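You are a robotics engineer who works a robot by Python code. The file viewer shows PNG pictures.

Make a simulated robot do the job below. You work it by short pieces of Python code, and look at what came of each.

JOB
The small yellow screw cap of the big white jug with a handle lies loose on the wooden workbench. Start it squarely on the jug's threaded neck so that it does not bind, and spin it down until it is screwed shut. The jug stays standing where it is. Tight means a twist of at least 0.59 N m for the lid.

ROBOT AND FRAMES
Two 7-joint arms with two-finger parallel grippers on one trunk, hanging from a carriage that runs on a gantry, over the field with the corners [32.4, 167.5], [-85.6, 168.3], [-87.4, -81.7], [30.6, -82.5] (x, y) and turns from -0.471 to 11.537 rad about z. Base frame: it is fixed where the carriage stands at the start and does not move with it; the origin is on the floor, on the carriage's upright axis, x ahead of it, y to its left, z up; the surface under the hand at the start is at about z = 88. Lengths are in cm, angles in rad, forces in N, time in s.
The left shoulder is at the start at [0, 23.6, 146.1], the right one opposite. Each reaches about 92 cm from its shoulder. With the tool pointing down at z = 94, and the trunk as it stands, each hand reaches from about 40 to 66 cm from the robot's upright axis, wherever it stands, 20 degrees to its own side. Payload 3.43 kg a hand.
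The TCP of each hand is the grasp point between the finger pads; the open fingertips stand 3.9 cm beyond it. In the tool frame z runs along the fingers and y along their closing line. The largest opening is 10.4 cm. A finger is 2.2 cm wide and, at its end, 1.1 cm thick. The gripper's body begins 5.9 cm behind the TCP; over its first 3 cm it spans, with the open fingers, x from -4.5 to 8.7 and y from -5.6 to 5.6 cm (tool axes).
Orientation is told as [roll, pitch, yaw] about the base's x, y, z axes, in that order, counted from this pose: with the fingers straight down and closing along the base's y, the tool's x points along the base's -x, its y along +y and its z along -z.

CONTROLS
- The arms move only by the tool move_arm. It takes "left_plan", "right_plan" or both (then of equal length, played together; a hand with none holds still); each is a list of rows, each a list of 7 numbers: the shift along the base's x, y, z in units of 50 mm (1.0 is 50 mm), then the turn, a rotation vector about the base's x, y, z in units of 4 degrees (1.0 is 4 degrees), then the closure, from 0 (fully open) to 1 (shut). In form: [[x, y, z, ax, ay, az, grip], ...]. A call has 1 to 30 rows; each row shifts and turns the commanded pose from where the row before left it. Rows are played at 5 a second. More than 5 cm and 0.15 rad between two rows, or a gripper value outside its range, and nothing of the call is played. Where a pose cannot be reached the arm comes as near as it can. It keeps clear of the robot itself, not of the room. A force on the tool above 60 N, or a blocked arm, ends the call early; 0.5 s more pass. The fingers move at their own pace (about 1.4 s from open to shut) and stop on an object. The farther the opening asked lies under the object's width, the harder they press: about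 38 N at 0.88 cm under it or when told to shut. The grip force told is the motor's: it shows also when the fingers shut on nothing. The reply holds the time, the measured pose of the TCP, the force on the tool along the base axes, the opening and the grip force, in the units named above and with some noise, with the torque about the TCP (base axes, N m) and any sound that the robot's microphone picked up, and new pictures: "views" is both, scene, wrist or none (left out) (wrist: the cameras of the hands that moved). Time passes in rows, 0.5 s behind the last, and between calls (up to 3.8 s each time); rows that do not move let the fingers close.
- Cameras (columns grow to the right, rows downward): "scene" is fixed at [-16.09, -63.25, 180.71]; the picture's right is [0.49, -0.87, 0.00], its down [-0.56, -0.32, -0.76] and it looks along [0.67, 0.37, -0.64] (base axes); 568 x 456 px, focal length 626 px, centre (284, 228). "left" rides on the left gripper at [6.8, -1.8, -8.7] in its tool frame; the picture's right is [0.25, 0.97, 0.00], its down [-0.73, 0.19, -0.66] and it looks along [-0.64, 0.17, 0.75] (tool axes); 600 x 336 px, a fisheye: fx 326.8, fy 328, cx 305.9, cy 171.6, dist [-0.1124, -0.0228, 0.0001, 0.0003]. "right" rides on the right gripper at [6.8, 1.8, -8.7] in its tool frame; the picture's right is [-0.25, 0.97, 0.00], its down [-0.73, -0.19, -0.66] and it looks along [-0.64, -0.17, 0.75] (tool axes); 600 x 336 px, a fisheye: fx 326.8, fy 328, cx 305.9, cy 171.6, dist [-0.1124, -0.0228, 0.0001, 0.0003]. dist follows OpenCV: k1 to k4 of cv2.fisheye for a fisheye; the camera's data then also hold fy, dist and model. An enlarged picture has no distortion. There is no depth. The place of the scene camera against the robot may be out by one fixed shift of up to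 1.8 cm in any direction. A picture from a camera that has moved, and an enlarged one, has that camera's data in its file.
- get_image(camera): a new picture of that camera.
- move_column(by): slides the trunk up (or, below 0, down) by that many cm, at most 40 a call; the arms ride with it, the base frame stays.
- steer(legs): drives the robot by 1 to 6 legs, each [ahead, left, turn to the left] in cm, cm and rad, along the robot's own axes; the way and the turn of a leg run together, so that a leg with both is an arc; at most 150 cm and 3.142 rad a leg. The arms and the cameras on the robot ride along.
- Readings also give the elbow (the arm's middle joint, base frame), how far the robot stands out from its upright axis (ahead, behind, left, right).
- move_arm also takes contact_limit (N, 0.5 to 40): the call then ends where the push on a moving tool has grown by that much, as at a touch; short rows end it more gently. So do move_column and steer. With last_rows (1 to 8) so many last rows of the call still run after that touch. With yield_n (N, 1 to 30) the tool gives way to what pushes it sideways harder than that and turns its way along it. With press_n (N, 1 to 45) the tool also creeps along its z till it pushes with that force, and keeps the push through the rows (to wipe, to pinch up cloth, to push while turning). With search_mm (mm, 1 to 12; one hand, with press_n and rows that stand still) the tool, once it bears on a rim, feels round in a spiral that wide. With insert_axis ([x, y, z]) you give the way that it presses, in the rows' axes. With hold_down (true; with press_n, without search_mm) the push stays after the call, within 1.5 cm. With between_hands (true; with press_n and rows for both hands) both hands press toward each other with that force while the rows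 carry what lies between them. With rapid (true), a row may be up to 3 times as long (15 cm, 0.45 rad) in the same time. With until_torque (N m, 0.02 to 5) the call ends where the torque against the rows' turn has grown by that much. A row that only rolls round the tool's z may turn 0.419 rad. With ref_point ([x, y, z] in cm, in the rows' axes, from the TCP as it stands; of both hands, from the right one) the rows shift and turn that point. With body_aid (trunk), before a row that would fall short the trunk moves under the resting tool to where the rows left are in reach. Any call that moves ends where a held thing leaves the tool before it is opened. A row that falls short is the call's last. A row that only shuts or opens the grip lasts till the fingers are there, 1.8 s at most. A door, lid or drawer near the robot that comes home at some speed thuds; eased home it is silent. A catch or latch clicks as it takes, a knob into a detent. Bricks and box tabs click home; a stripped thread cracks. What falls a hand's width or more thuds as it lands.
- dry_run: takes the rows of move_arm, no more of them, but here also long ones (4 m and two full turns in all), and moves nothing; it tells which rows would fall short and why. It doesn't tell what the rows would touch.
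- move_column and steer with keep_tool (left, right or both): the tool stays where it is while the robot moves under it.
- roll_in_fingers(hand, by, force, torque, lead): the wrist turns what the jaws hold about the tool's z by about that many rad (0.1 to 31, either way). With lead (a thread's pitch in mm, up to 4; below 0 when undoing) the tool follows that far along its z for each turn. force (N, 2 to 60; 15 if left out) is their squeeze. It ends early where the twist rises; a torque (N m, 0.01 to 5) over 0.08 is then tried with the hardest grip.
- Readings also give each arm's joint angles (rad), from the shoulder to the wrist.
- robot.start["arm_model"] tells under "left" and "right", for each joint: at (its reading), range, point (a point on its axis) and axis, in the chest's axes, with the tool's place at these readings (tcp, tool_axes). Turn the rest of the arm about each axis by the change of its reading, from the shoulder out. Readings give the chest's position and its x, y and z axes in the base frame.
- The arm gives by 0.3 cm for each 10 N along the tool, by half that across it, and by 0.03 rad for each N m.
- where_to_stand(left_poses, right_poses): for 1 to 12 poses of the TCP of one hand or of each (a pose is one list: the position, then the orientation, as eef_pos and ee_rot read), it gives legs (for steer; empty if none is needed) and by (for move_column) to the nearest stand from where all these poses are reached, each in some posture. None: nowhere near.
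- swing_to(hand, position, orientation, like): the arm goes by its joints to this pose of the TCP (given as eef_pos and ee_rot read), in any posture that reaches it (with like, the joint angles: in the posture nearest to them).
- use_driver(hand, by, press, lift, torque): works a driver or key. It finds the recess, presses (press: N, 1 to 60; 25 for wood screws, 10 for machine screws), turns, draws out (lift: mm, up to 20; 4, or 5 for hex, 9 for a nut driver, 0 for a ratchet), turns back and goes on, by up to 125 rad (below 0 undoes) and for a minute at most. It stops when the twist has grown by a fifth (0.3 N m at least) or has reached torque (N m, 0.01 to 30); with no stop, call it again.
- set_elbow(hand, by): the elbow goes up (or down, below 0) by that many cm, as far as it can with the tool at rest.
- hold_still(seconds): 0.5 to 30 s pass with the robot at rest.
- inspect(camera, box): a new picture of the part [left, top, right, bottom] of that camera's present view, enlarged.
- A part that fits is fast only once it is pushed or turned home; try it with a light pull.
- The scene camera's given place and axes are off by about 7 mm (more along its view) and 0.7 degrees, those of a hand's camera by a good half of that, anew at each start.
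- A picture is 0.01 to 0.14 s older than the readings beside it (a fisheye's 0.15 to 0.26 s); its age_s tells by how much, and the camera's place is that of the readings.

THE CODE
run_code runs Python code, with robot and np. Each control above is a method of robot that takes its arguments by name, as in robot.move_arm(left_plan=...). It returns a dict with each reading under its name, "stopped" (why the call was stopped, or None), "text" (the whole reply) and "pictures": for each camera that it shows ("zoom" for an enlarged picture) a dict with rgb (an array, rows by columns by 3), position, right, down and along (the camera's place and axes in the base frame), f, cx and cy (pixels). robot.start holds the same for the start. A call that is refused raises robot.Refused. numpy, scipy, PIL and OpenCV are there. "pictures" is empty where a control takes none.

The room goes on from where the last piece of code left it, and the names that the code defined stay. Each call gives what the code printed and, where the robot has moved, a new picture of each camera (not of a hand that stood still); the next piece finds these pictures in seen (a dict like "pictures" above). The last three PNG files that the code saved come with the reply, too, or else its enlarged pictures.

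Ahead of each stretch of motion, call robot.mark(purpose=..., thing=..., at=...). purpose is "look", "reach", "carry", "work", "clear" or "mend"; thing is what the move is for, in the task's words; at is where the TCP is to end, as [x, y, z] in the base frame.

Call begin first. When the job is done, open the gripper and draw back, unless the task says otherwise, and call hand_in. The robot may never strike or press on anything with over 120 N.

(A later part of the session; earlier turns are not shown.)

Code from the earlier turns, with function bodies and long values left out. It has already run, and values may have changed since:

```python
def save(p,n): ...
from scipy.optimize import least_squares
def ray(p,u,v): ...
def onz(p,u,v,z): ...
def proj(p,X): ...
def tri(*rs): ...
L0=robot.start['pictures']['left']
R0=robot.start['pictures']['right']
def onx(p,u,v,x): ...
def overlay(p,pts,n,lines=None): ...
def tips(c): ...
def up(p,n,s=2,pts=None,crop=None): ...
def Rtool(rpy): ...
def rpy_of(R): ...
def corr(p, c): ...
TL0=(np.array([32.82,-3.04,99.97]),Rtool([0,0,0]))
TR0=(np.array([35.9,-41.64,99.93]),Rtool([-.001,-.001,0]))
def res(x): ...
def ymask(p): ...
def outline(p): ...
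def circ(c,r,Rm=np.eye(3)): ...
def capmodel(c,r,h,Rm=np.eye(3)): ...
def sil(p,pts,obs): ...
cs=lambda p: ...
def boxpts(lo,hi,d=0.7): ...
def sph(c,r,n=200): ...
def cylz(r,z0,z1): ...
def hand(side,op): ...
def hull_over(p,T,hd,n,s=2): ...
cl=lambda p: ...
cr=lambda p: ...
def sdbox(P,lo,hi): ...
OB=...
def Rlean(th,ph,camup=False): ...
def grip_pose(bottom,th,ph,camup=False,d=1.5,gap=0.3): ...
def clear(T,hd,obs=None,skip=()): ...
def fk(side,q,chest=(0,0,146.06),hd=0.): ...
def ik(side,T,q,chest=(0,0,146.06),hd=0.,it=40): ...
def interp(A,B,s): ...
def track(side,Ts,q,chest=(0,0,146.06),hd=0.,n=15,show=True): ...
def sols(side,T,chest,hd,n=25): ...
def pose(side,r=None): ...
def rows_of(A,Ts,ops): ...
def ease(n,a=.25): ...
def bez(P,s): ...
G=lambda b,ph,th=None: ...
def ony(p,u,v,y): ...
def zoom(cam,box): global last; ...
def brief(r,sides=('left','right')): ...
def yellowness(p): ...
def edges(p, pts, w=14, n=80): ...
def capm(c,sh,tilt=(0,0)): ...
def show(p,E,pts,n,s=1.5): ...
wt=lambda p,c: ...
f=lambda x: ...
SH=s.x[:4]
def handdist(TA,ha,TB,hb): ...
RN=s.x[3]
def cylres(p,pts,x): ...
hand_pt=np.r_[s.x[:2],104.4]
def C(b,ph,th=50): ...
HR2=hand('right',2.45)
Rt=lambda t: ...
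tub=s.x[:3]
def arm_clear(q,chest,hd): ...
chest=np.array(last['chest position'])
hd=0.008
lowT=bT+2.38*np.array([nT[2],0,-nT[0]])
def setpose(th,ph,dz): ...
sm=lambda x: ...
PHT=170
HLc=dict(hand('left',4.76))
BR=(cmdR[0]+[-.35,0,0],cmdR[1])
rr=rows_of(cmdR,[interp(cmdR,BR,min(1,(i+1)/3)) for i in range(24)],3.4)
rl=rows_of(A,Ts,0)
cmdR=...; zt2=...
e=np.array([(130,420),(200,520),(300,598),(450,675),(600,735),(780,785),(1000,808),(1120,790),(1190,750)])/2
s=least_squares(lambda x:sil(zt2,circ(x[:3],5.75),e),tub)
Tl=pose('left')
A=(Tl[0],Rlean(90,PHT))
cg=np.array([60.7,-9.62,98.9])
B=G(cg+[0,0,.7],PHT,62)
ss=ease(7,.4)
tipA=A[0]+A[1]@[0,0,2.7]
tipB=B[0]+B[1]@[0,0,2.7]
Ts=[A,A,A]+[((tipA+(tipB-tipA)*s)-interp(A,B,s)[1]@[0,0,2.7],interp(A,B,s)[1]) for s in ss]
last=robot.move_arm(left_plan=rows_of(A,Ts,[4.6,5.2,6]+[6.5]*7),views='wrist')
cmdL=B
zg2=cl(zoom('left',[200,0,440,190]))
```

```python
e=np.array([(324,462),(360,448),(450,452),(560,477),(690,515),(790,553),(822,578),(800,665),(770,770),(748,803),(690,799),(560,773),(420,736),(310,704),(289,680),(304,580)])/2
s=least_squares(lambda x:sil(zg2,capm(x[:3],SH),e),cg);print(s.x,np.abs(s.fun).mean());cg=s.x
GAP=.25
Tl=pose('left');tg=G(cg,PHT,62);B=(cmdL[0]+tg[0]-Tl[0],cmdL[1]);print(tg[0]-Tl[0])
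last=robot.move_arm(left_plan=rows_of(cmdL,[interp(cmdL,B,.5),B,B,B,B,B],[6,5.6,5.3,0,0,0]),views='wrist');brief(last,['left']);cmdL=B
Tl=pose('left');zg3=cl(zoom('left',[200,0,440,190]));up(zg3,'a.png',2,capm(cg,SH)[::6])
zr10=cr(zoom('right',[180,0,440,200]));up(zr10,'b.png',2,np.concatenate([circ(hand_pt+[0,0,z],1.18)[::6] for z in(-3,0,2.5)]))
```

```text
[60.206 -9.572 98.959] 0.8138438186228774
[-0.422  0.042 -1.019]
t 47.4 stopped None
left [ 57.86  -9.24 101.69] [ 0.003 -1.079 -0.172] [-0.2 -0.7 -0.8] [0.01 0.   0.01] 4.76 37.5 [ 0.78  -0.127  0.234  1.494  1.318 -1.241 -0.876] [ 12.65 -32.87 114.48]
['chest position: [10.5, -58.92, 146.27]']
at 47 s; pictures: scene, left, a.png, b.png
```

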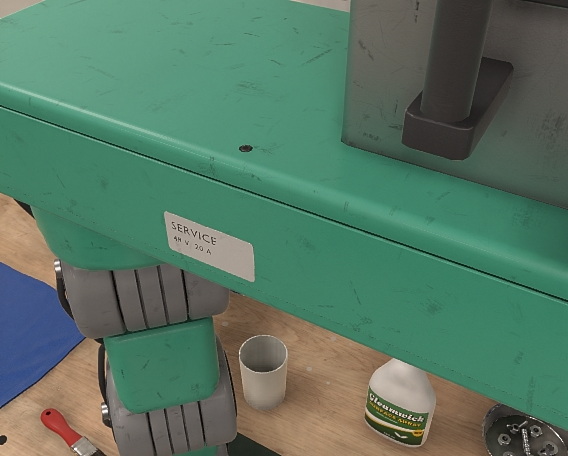

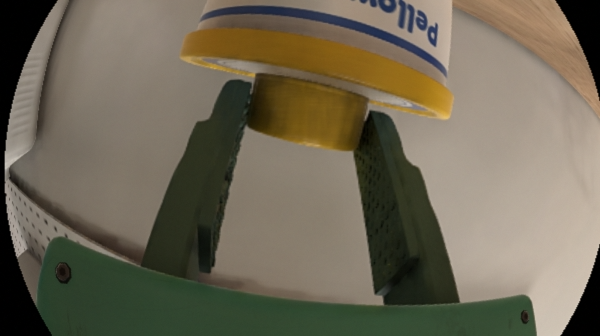

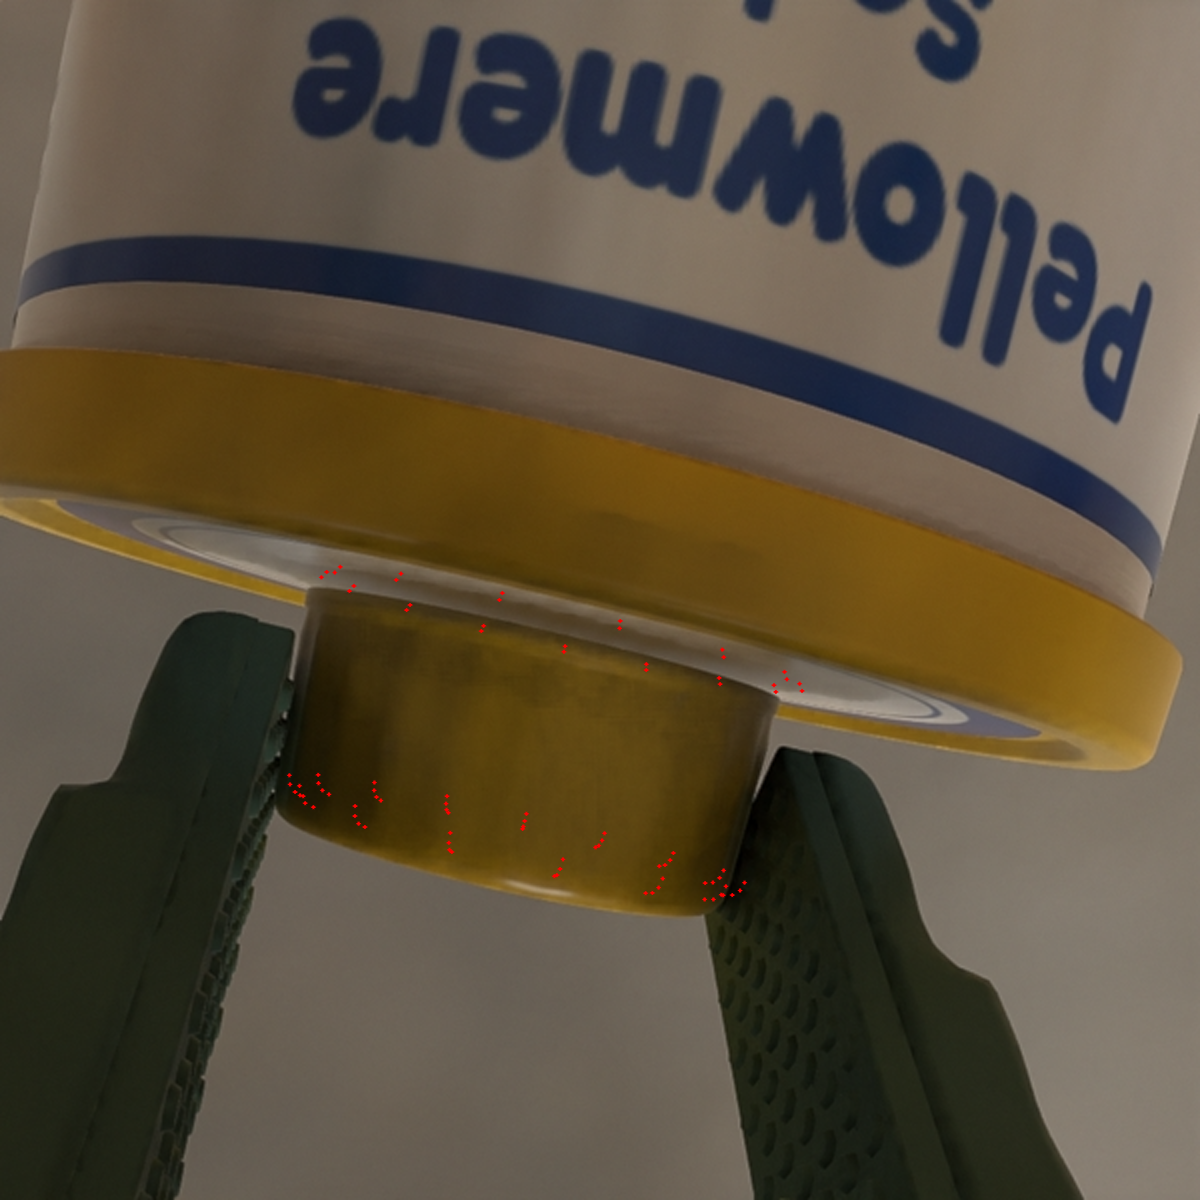

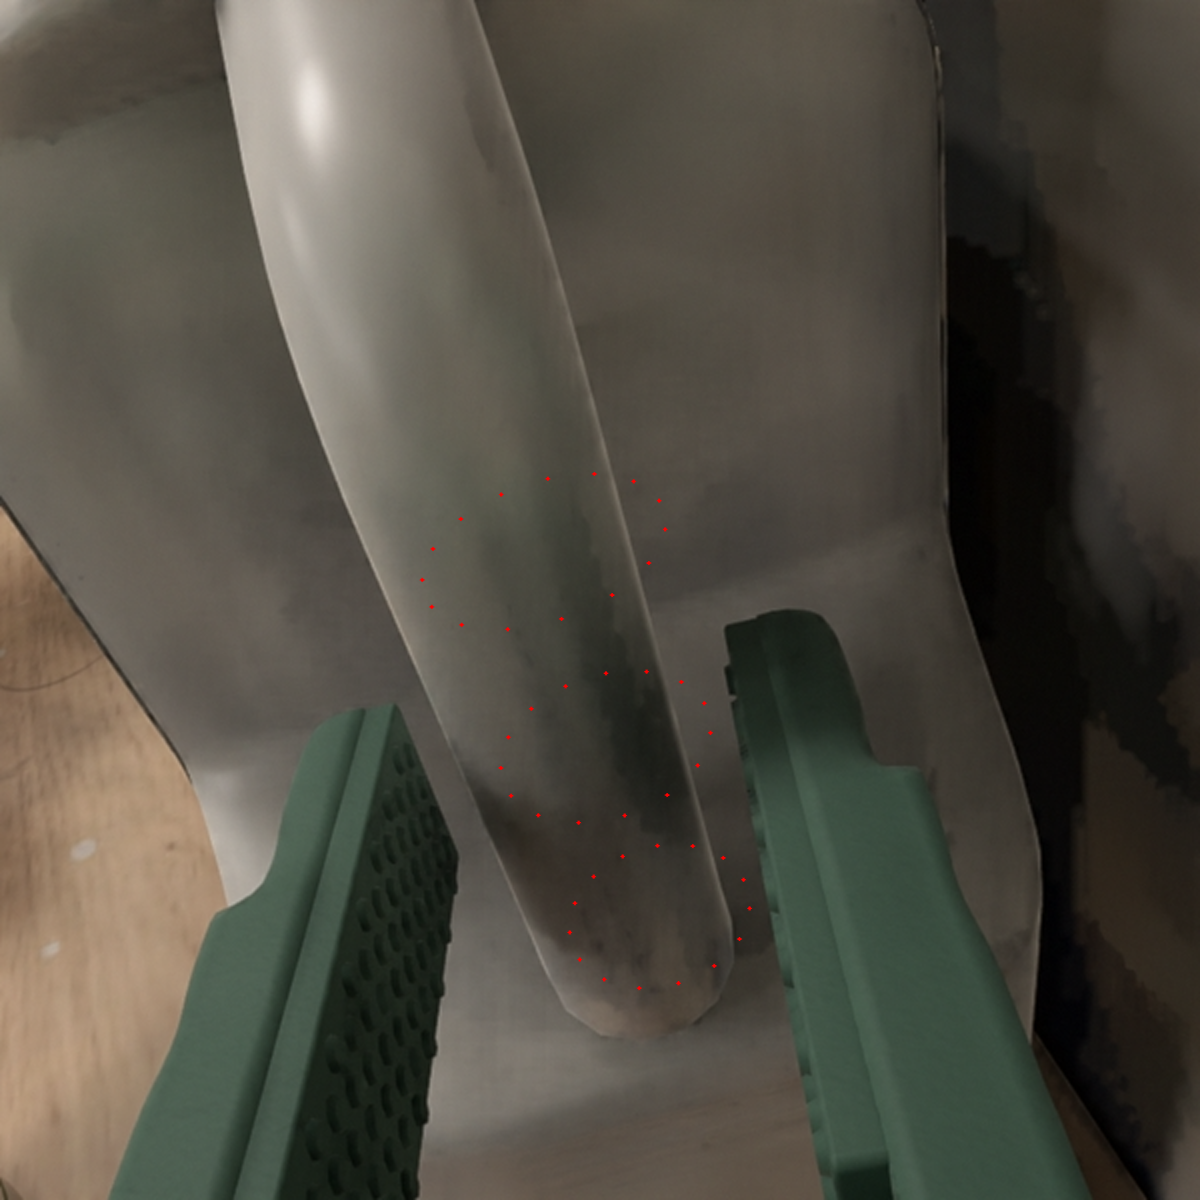

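```python
e=np.array([(308,590),(400,602),(540,632),(680,668),(775,698),(762,760),(722,905),(700,914),(620,908),(500,886),(380,855),(295,828),(276,805),(300,645)])/2
s=least_squares(lambda x:sil(zg3,capm(x[:3],SH,x[3:]),e),np.r_[cg,0,0]);print(s.x[:3],np.degrees(s.x[3:]),np.abs(s.fun).mean())
s=least_squares(lambda x:sil(zg3,capm(x[:3],SH),e),cg);print(s.x,np.abs(s.fun).mean())
def tool_of(p,side):
    # tool pose that goes with a (corrected) hand-camera picture
    p0,T0=(cl(L0),TL0) if side=='left' else (cr(R0),TR0)
    M=lambda q:np.stack([q['right'],q['down'],q['along']],1)
    R=M(p)@M(p0).T@T0[1];return p['position']-R@T0[1].T@(p0['position']-T0[0]),R
Tp=tool_of(zg3,'left');print(Tp[0],Tl[0]);capT=Tp[1].T@(s.x-Tp[0]);print('capT',capT)
neck=np.array([63.9,-48.7,113.5]);PH0=228
A=cmdL;B=C(neck+[0,0,2.7],PH0,62);ss=ease(24,.25)
Ts=[(bez([A[0],A[0]+[-2,0,16],[50,-22,121],[50,-52,120],B[0]+[-6,-4,0],B[0]],s),Rlean(62,PHT+(PH0-PHT)*sm((s-.2)/.8))) for s in ss]
HLc['cap']=(capm(s.x,SH)[::5]-Tp[0])@Tp[1];TRh=pose('right')
q=np.array(last['left_joint angles'])
for T in Ts:
    q,e=ik('left',T,q,chest,hd);print(T[0].round(1),clear(T,HLc),arm_clear(q,chest,hd),handdist(T,HLc,TRh,HR2),q[4:].round(2))
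rl=rows_of(A,Ts,0);print(max(np.linalg.norm(r[3:6]) for r in rl)*np.radians(4),max(np.linalg.norm(r[:3]) for r in rl)*5)
rr=rows_of(cmdR,[cmdR]*24,[3.4]*10+[2.9]+[0]*13)
print(robot.dry_run(left_plan=rl,right_plan=rr)['text'])
```

```text
[60.386 -9.714 99.172] [-0.429  0.149] 0.6641737341956265
[60.384 -9.708 99.175] 0.7789670580112514
[ 57.861  -9.262 101.824] [ 57.86  -9.24 101.69]
capT [ 1.118 -0.011  3.511]
[ 57.9  -9.2 102.3] (0.9, 'fing', 'tub') (9.7, 'cup') 39.7 [ 1.32 -1.25 -0.87]
[ 57.6  -9.3 103.8] (2.4, 'fing', 'tub') (10.5, 'cup') 39.6 [ 1.32 -1.28 -0.83]
[ 57.2  -9.6 105.9] (4.6, 'fing', 'tub') (11.7, 'cup') 39.2 [ 1.31 -1.32 -0.76]
[ 56.7 -10.4 108.4] (7.1, 'fing', 'tub') (13.0, 'cup') 38.4 [ 1.3  -1.36 -0.69]
[ 55.9 -11.9 110.9] (9.5, 'fing', 'tub') (14.5, 'cup') 37.3 [ 1.29 -1.4  -0.61]
[ 55.2 -14.  113.1] (10.8, 'conn', 'shelf') (15.9, 'cup') 35.5 [ 1.26 -1.42 -0.54]
[ 54.4 -16.8 114.9] (10.5, 'conn', 'shelf') (17.4, 'cup') 33.2 [ 1.21 -1.4  -0.48]
[ 53.7 -20.  116.3] (10.6, 'conn', 'shelf') (18.9, 'cup') 30.7 [ 1.11 -1.34 -0.4 ]
[ 53.2 -23.5 117.4] (10.3, 'cap', 'shelf') (20.0, 'sprayhead') 27.9 [ 0.94 -1.23 -0.29]
[ 52.8 -27.3 118.2] (9.6, 'cap', 'shelf') (17.8, 'sprayhead') 24.9 [ 0.69 -1.11 -0.11]
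[ 52.5 -31.1 118.8] (7.4, 'fing', 'jug') (15.0, 'sprayhead') 22.1 [ 0.35 -1.03  0.19]
[ 52.5 -35.  119.2] (3.8, 'cam', 'sprayhead') (12.8, 'sprayhead') 19.3 [ 0.01 -1.08  0.58]
[ 52.7 -38.6 119.4] (1.6, 'cam', 'sprayhead') (11.8, 'sprayhead') 16.9 [-0.22 -1.24  0.93]
[ 53.1 -42.  119.5] (1.3, 'cam', 'sprayhead') (11.4, 'sprayhead') 14.9 [-0.34 -1.45  1.19]
[ 53.7 -45.  119.5] (1.1, 'cam', 'sprayhead') (10.7, 'sprayhead') 13.3 [-0.39 -1.63  1.38]
[ 54.5 -47.6 119.4] (1.2, 'cam', 'sprayhead') (9.7, 'sprayhead') 12.3 [-0.41 -1.79  1.54]
[ 55.5 -49.5 119.3] (2.5, 'fing', 'neck') (8.6, 'sprayhead') 11.5 [-0.41 -1.91  1.67]
[ 56.7 -50.9 119.2] (1.9, 'fing', 'neck') (7.7, 'sprayhead') 9.8 [-0.4  -2.    1.77]
[ 58.  -51.6 119. ] (1.5, 'fing', 'neck') (6.8, 'sprayhead') 8.3 [-0.39 -2.06  1.84]
[ 59.3 -51.8 118.9] (1.4, 'fing', 'neck') (6.1, 'sprayhead') 7.4 [-0.38 -2.09  1.89]
[ 60.5 -51.5 118.9] (1.3, 'fing', 'neck') (5.4, 'sprayhead') 7.0 [-0.38 -2.09  1.9 ]
[ 61.4 -51.1 118.8] (1.2, 'fing', 'neck') (5.0, 'sprayhead') 6.5 [-0.39 -2.07  1.9 ]
[ 62.  -50.7 118.8] (1.2, 'fing', 'neck') (4.7, 'sprayhead') 6.2 [-0.39 -2.06  1.89]
[ 62.2 -50.6 118.8] (1.2, 'fing', 'neck') (4.6, 'sprayhead') 6.1 [-0.39 -2.05  1.88]
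0.09606795072617613 3.9145633660057095
every row is in reach
at 47 s; pictures: scene
```

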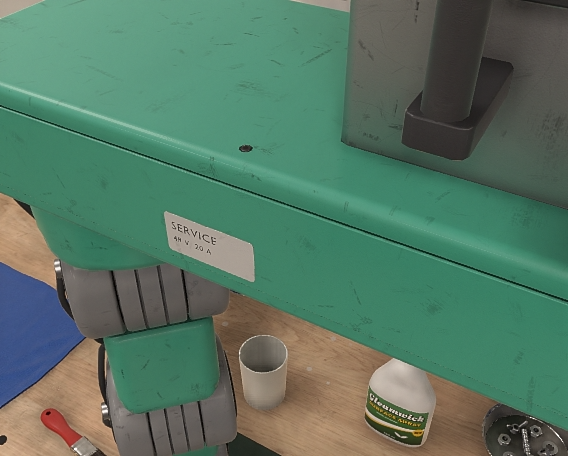

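```python
Ts=[(bez([A[0],A[0]+[-2,0,16],[49,-22,123],[50,-52,126],B[0]+[-6,-4,.6],B[0]],s),Rlean(62,PHT+(PH0-PHT)*sm((s-.2)/.8))) for s in ss]
cc=[clear(T,HLc) for T in Ts];print(cc,[clear(T,HLc,{'shelf':OB['shelf']})[0] for T in Ts[-10:]])
rl=rows_of(A,Ts,0)
if min(c[0] for c in cc[2:17])>2.8 and 'every row' in robot.dry_run(left_plan=rl,right_plan=rr)['text']:
    robot.mark(purpose='carry',thing='small yellow screw cap',at=[float(v) for v in C(neck,PH0,62)[0]])
    last=robot.move_arm(left_plan=rl,right_plan=rr,views='wrist');brief(last);cmdL=B
    Tl=pose('left');cb=Tl[0]+Tl[1]@capT;print('cap',cb)
    zl8=cl(zoom('left',[190,0,440,110]));up(zl8,'a.png',2,np.r_[circ(neck,RN)[::6],circ(cb,2.38)[::6]])
    zr8=cr(zoom('right',[40,0,430,6]));up(zr8,'b.png',4,np.r_[circ(neck,RN)[::6],circ(cb,2.38)[::6]],crop=[250,0,550,300])
```

```text
[(0.9, 'fing', 'tub'), (2.4, 'fing', 'tub'), (4.6, 'fing', 'tub'), (7.2, 'fing', 'tub'), (9.9, 'fing', 'tub'), (10.5, 'conn', 'shelf'), (10.2, 'conn', 'shelf'), (9.9, 'cap', 'shelf'), (8.7, 'cap', 'shelf'), (7.7, 'cap', 'shelf'), (7.0, 'cap', 'shelf'), (5.4, 'cam', 'sprayhead'), (4.2, 'cam', 'sprayhead'), (4.0, 'cam', 'sprayhead'), (3.7, 'cam', 'sprayhead'), (3.4, 'cam', 'sprayhead'), (4.1, 'fing', 'neck'), (3.3, 'fing', 'neck'), (2.5, 'fing', 'neck'), (2.0, 'fing', 'neck'), (1.6, 'fing', 'neck'), (1.3, 'fing', 'neck'), (1.3, 'fing', 'neck'), (1.2, 'fing', 'neck')] [5.7, 5.4, 5.7, 6.2, 6.8, 6.0, 5.0, 4.1, 3.5, 3.3]
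t 52.8 stopped None
left [ 62.1  -50.7  118.79] [ 0.004 -1.079  0.84 ] [0.1 0.5 0.6] [0.   0.01 0.04] 4.76 37.3 [-0.654  0.056  0.511  1.377 -0.389 -2.063  1.895] [ 20.32 -43.23 118.55]
right [ 62.65 -57.89 104.64] [-0.003  1.397 -1.8  ] [-1.5  0.4  0.3] [-0.01 -0.01  0.09] 2.45 37.9 [-0.075 -0.023  0.545  0.892  1.864 -1.471  1.888] [ 21.48 -81.47 117.96]
['chest position: [10.48, -58.92, 146.27]']
cap [ 63.811 -48.786 116.146]
at 53 s; pictures: scene, right, left, a.png, b.png
```

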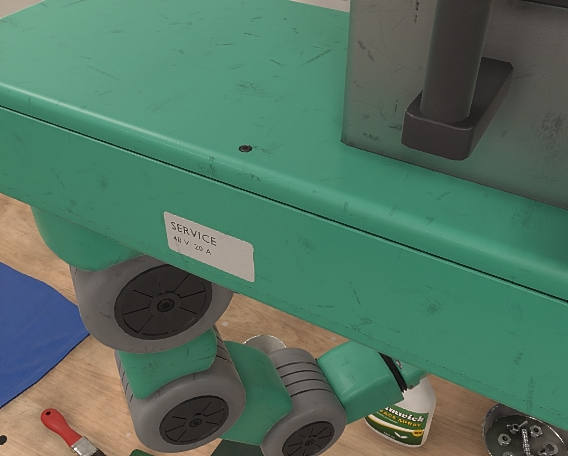

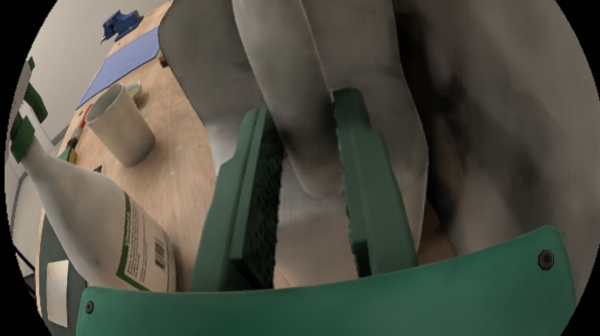

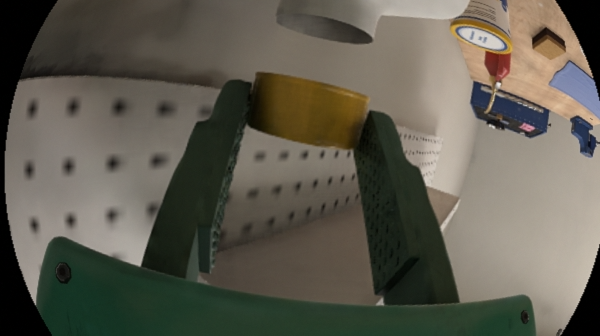

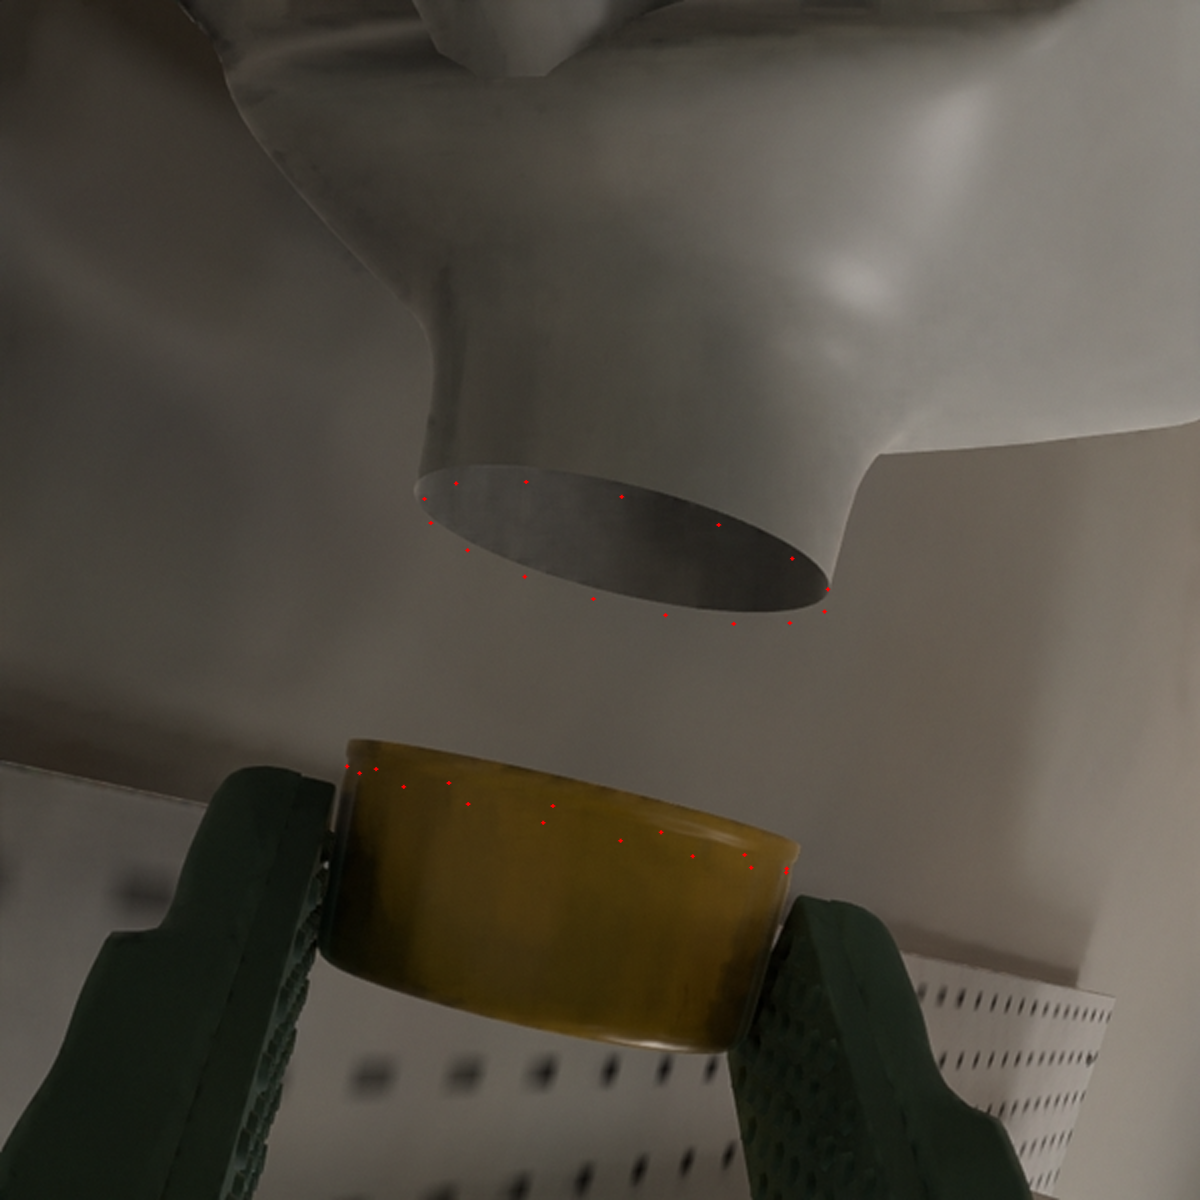

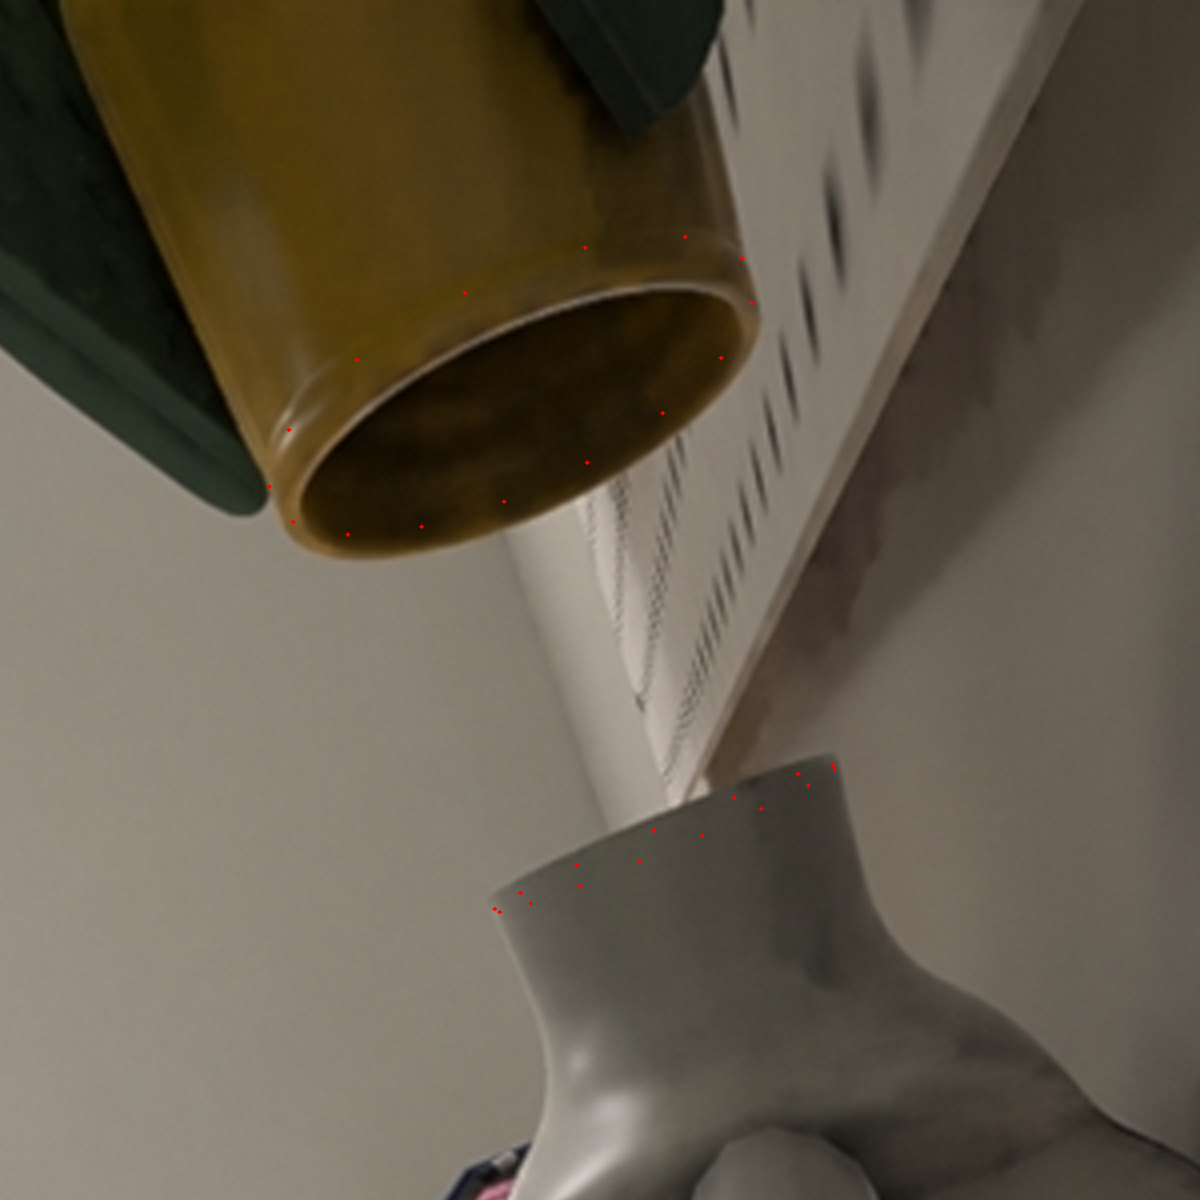

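```python
eNl=np.array([(414,492),(432,472),(490,464),(560,469),(640,486),(720,512),(790,548),(829,586),(810,605),(750,611),(670,605),(590,588),(510,561),(445,528)])/2
eCl=np.array([(347,748),(362,739),(450,750),(560,771),(680,802),(770,831),(799,850),(780,925),(745,1030),(728,1051),(680,1052),(590,1040),(490,1018),(400,993),(335,966),(320,945),(338,815)])/2
eNr=np.array([(489,901),(540,868),(610,833),(700,794),(780,765),(833,755)])/4+[250,0]
eCr=np.array([(75,60),(170,275),(255,450),(290,537),(350,560),(440,549),(540,516),(650,456),(730,385),(760,315),(738,225),(712,100)])/4+[250,0]
s=least_squares(lambda x:sil(zl8,circ(x[:3],RN,Rt(x[3:])),eNl),np.r_[neck,0,0]);print('neck L',s.x[:3],np.degrees(s.x[3:]),np.abs(s.fun).mean());nL=s.x[:3]
s=least_squares(lambda x:sil(zl8,capm(x[:3],[SH[0],SH[1],x[5],SH[3]],x[3:5]),eCl),np.r_[cb,0,0,2.2]);print('cap L',s.x[:3],np.degrees(s.x[3:5]),s.x[5],np.abs(s.fun).mean());cL_=s.x[:3];SH2=np.array([SH[0],SH[1],s.x[5],SH[3]])
s=least_squares(lambda x:sil(zr8,circ(x[:3],RN),eNr),neck);print('neck R',s.x[:3],np.abs(s.fun).mean());nR=s.x[:3]
s=least_squares(lambda x:sil(zr8,capm(x[:3],SH2,x[3:5]),eCr),np.r_[cb,0,0]);print('cap R',s.x[:3],np.degrees(s.x[3:5]),np.abs(s.fun).mean());cR_=s.x[:3]
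print('L: neck-cap',nL-cL_,'R:',nR-cR_)
un=lambda v:v/np.linalg.norm(v)
nX=tri((zl8['position'],un(nL-zl8['position'])),(zr8['position'],un(nR-zr8['position'])));cX=tri((zl8['position'],un(cL_-zl8['position'])),(zr8['position'],un(cR_-zr8['position'])))
print(nX,cX,nX[0]-cX[0])
Tp=tool_of(zl8,'left');print(Tp[0],Tp[1].T@(cL_-Tp[0]))
```

```text
neck L [ 63.876 -48.881 113.43 ] [-0.161  0.159] 0.3535914252417855
cap L [ 63.771 -48.833 115.87 ] [-0.078 -0.21 ] 2.2282494476579755 0.46977709242804483
neck R [ 63.894 -48.723 113.587] 0.12212140068723348
cap R [ 63.8   -48.798 115.964] [0.509 0.015] 0.40914636698694684
L: neck-cap [ 0.105 -0.047 -2.44 ] R: [ 0.094  0.075 -2.377]
(array([ 63.842, -48.982, 113.517]), [np.float64(0.06725804328797777), np.float64(0.06725804328796099)]) (array([ 63.778, -48.856, 115.911]), [np.float64(0.0447072125197616), np.float64(0.0447072125197566)]) [ 0.063 -0.127 -2.394]
[ 61.997 -50.82  118.605] [1.158 0.002 3.637]
at 53 s; pictures: none, as the robot has not moved
```

```python
capT=Tp[1].T@(cL_-Tp[0])
rows=[[.05/5,-.01/5,-.3/5,0,0,0,1]]*2+[[0,0,-.15/5,0,0,0,1]]*15
last=robot.move_arm(left_plan=rows,contact_limit=3.5,views='wrist');brief(last)
def look(a='a.png',b='b.png'):
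    global zl8,zr8,Tl,cb
    Tl=pose('left');cb=Tl[0]+Tl[1]@capT
    F=np.array(last['left_contact_force']);tq=np.array(last['left_ft_torque'])+np.cross((Tl[0]-cb)/100,F)
    print('cap by hand',cb,'torque about cap',tq)
    zl8=cl(zoom('left',[200,10,430,150]));Tp=tool_of(zl8,'left');up(zl8,a,2,circ(Tp[0]+Tp[1]@capT,2.38)[::6])
    zr8=cr(zoom('right',[40,0,430,6]));up(zr8,b,4,circ(nR,RN)[::6],crop=[250,0,550,300])
look()
```

```text
t 55.4 stopped stopped in row 10 (left hand): the force on the tool changed by as much as was asked; the commanded pose now lies on the row's line, as far along as the tool got
left [ 62.17 -50.59 117.55] [ 0.003 -1.08   0.838] [ 0.7 -0.5  1.5] [-0.02  0.03  0.01] 4.76 36.7 [-0.651  0.052  0.501  1.367 -0.398 -2.042  1.906] [ 20.08 -42.89 118.55]
right [ 62.65 -57.89 104.64] [-0.003  1.397 -1.8  ] [-0.8  0.2  0.1] [0.04 0.04 0.03] 2.45 37.8 [-0.075 -0.024  0.546  0.892  1.864 -1.47   1.888] [ 21.48 -81.47 117.96]
['chest position: [10.5, -58.92, 146.26]', "stopped in row 10 (left hand): the force on the tool changed by as much as was asked; the commanded pose now lies on the row's line, as far along as the tool got"]
cap by hand [ 63.941 -48.602 114.814] torque about cap [-0.036  0.076  0.033]
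at 55 s; pictures: scene, left, a.png, b.png
```

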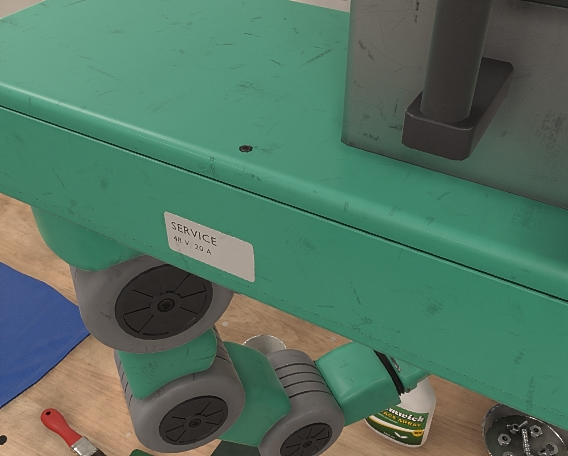

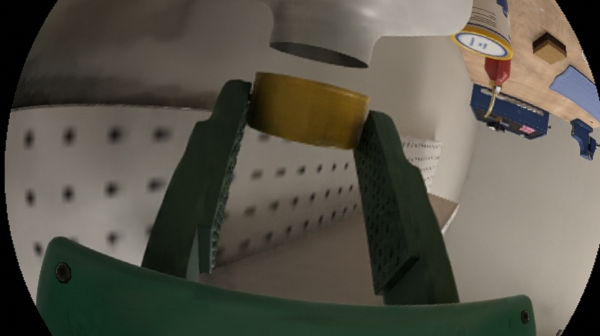

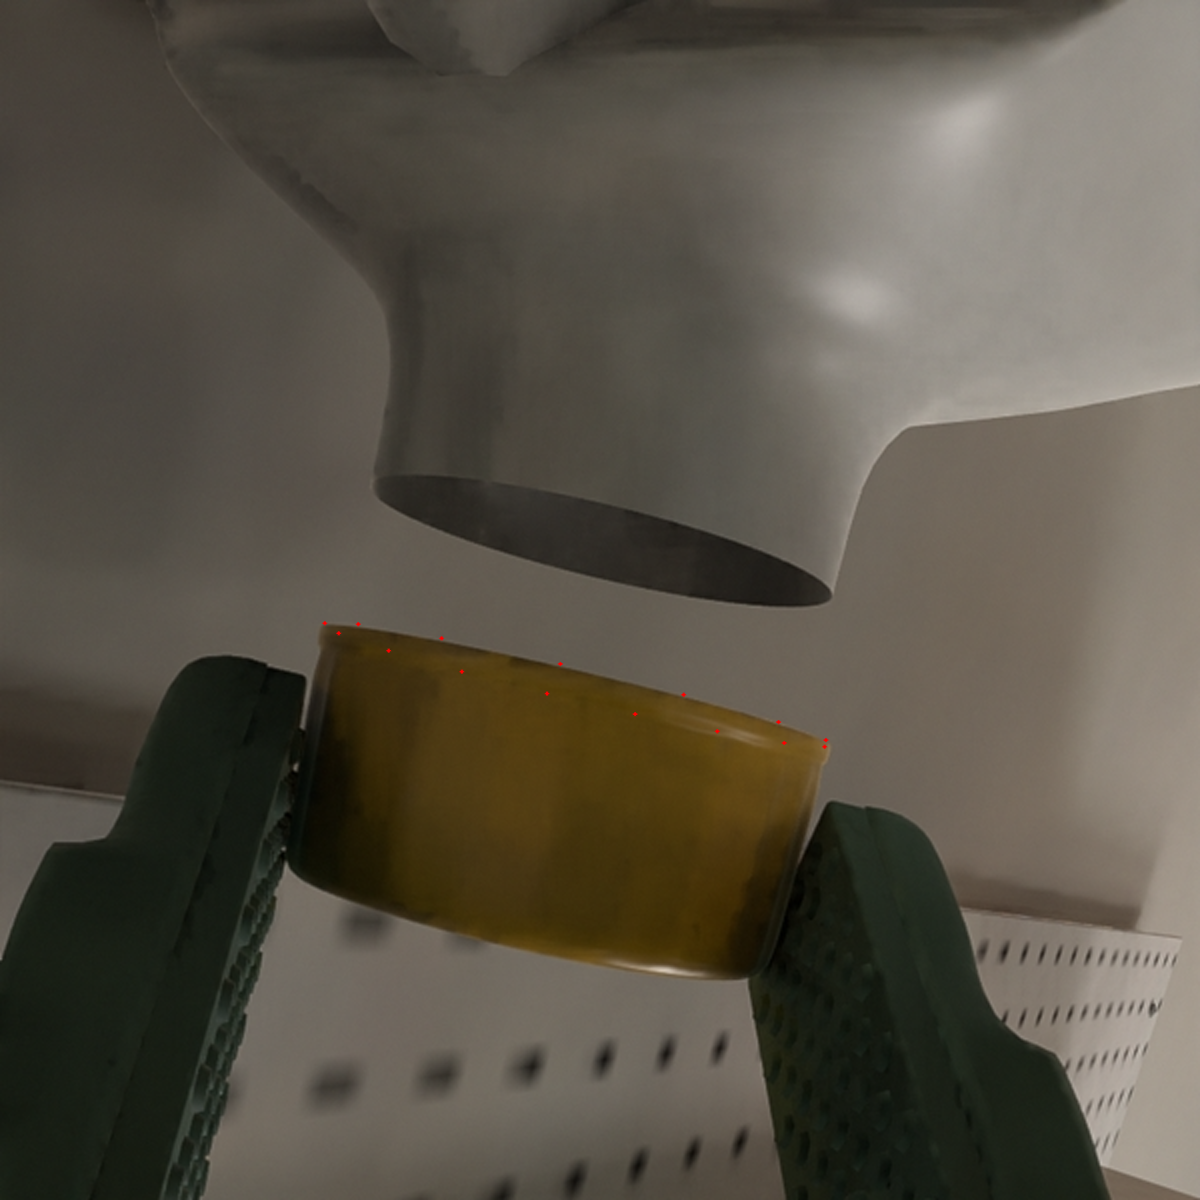

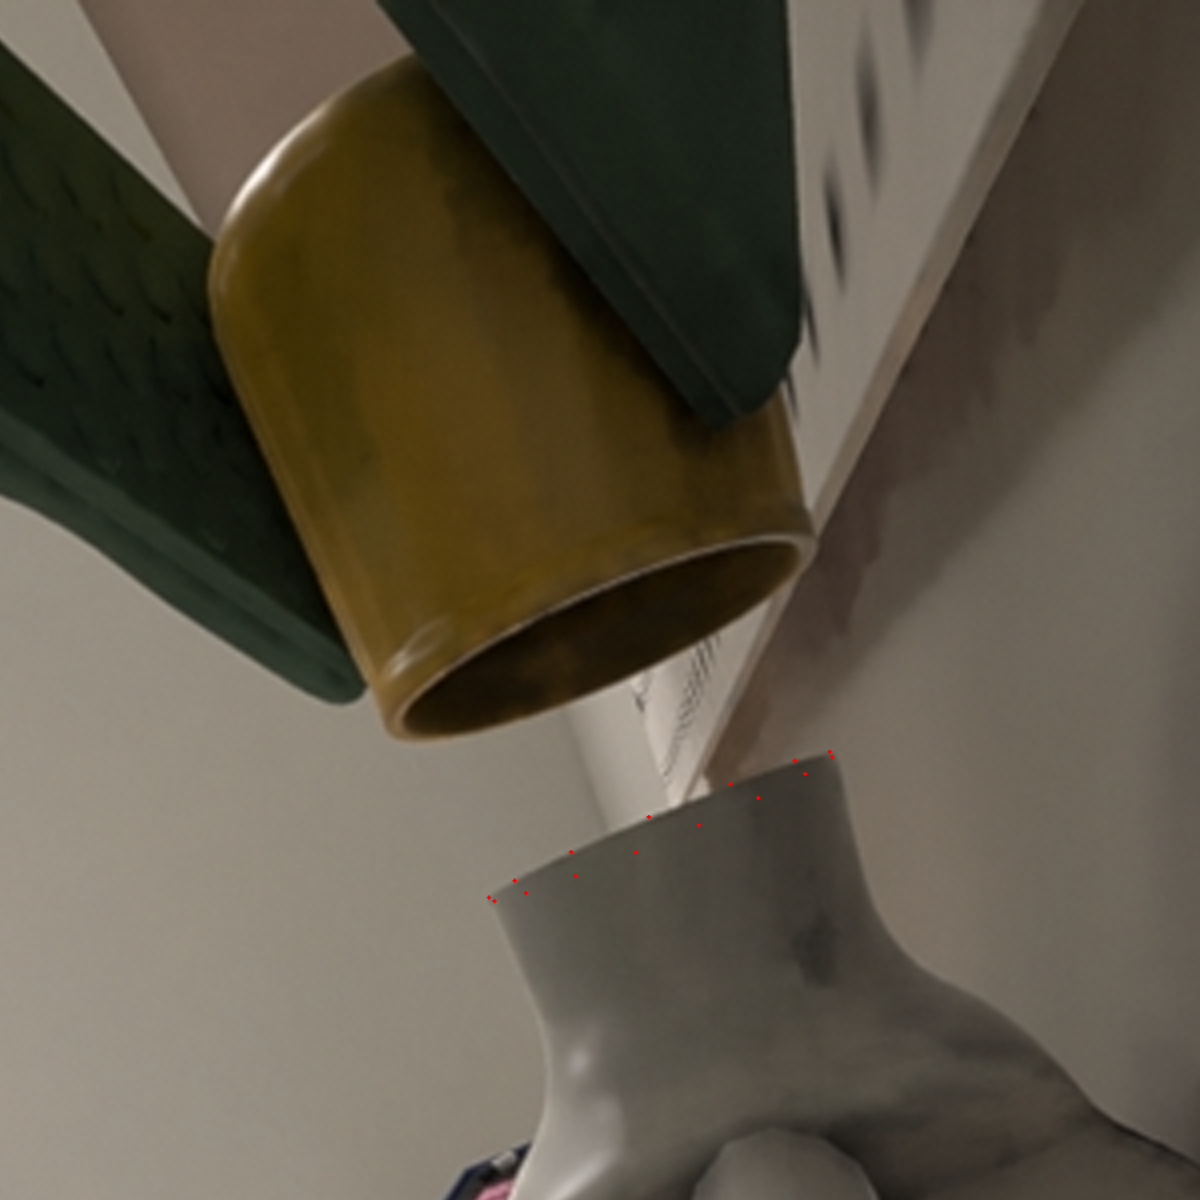

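```python
eNl=np.array([(374,485),(395,475),(460,477),(540,489),(630,510),(720,538),(790,567),(832,596),(800,606),(740,604),(660,592),(570,571),(480,543),(410,514)])/2
eCl=np.array([(320,633),(335,625),(430,637),(560,665),(690,700),(790,729),(829,748),(808,830),(770,955),(745,979),(680,978),(590,963),(480,939),(380,910),(310,884),(287,858),(308,715)])/2
s=least_squares(lambda x:sil(zl8,circ(x[:3],RN,Rt(x[3:])),eNl),np.r_[neck,0,0]);print('neck L',s.x[:3],np.degrees(s.x[3:]),np.abs(s.fun).mean());nL=s.x[:3]
s=least_squares(lambda x:sil(zl8,capm(x[:3],SH2,x[3:5]),eCl),np.r_[cb,0,0]);print('cap L',s.x[:3],np.degrees(s.x[3:5]),np.abs(s.fun).mean());cL_=s.x[:3]
eCr=np.array([(400,60),(290,135),(222,225),(209,300),(270,470),(350,655),(385,730),(415,742),(500,728),(620,686),(740,620),(805,570),(816,540),(788,420)])/4+[250,0]
s=least_squares(lambda x:sil(zr8,circ(x[:3],RN),eNr),neck);nR=s.x[:3]
s=least_squares(lambda x:sil(zr8,capm(x[:3],SH2,x[3:5]),eCr),np.r_[cb,0,0]);print('cap R',s.x[:3],np.degrees(s.x[3:5]),np.abs(s.fun).mean());cR_=s.x[:3]
print('L: neck-cap',nL-cL_,'R:',nR-cR_)
```

```text
neck L [ 63.854 -48.703 113.503] [-0.16  0.47] 0.3153284286357773
cap L [ 63.797 -48.67  114.759] [-0.127  0.052] 0.5428696066224754
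cap R [ 63.883 -48.743 114.79 ] [0.318 0.198] 0.24009198191100387
L: neck-cap [ 0.057 -0.033 -1.256] R: [ 0.012  0.019 -1.203]
at 55 s; pictures: none, as the robot has not moved
```

```python
robot.mark(purpose='work',thing='small yellow screw cap on the jug neck',at=[float(v) for v in Tl[0]])
last=robot.move_arm(left_plan=[[0,0,0,0,0,0,1]]*6,press_n=8,insert_axis=[0,0,-1],views='wrist');brief(last);look()
```

```text
t 57.0 stopped None
left [ 62.15 -50.8  116.78] [-0.004 -1.081  0.84 ] [ 0.1 -2.7  1. ] [-0.07 -0.02 -0.01] 4.76 36.6 [-0.651  0.045  0.494  1.363 -0.403 -2.026  1.915] [ 19.96 -42.72 118.27]
right [ 62.65 -57.89 104.64] [-0.003  1.397 -1.8  ] [-0.6  0.5 -0.2] [ 0.03 -0.03  0.  ] 2.45 37.6 [-0.077 -0.024  0.545  0.892  1.864 -1.47   1.888] [ 21.48 -81.47 117.96]
['chest position: [10.51, -58.94, 146.27]']
cap by hand [ 63.938 -48.824 114.047] torque about cap [-0.016  0.001  0.04 ]
at 57 s; pictures: scene, left, a.png, b.png
```

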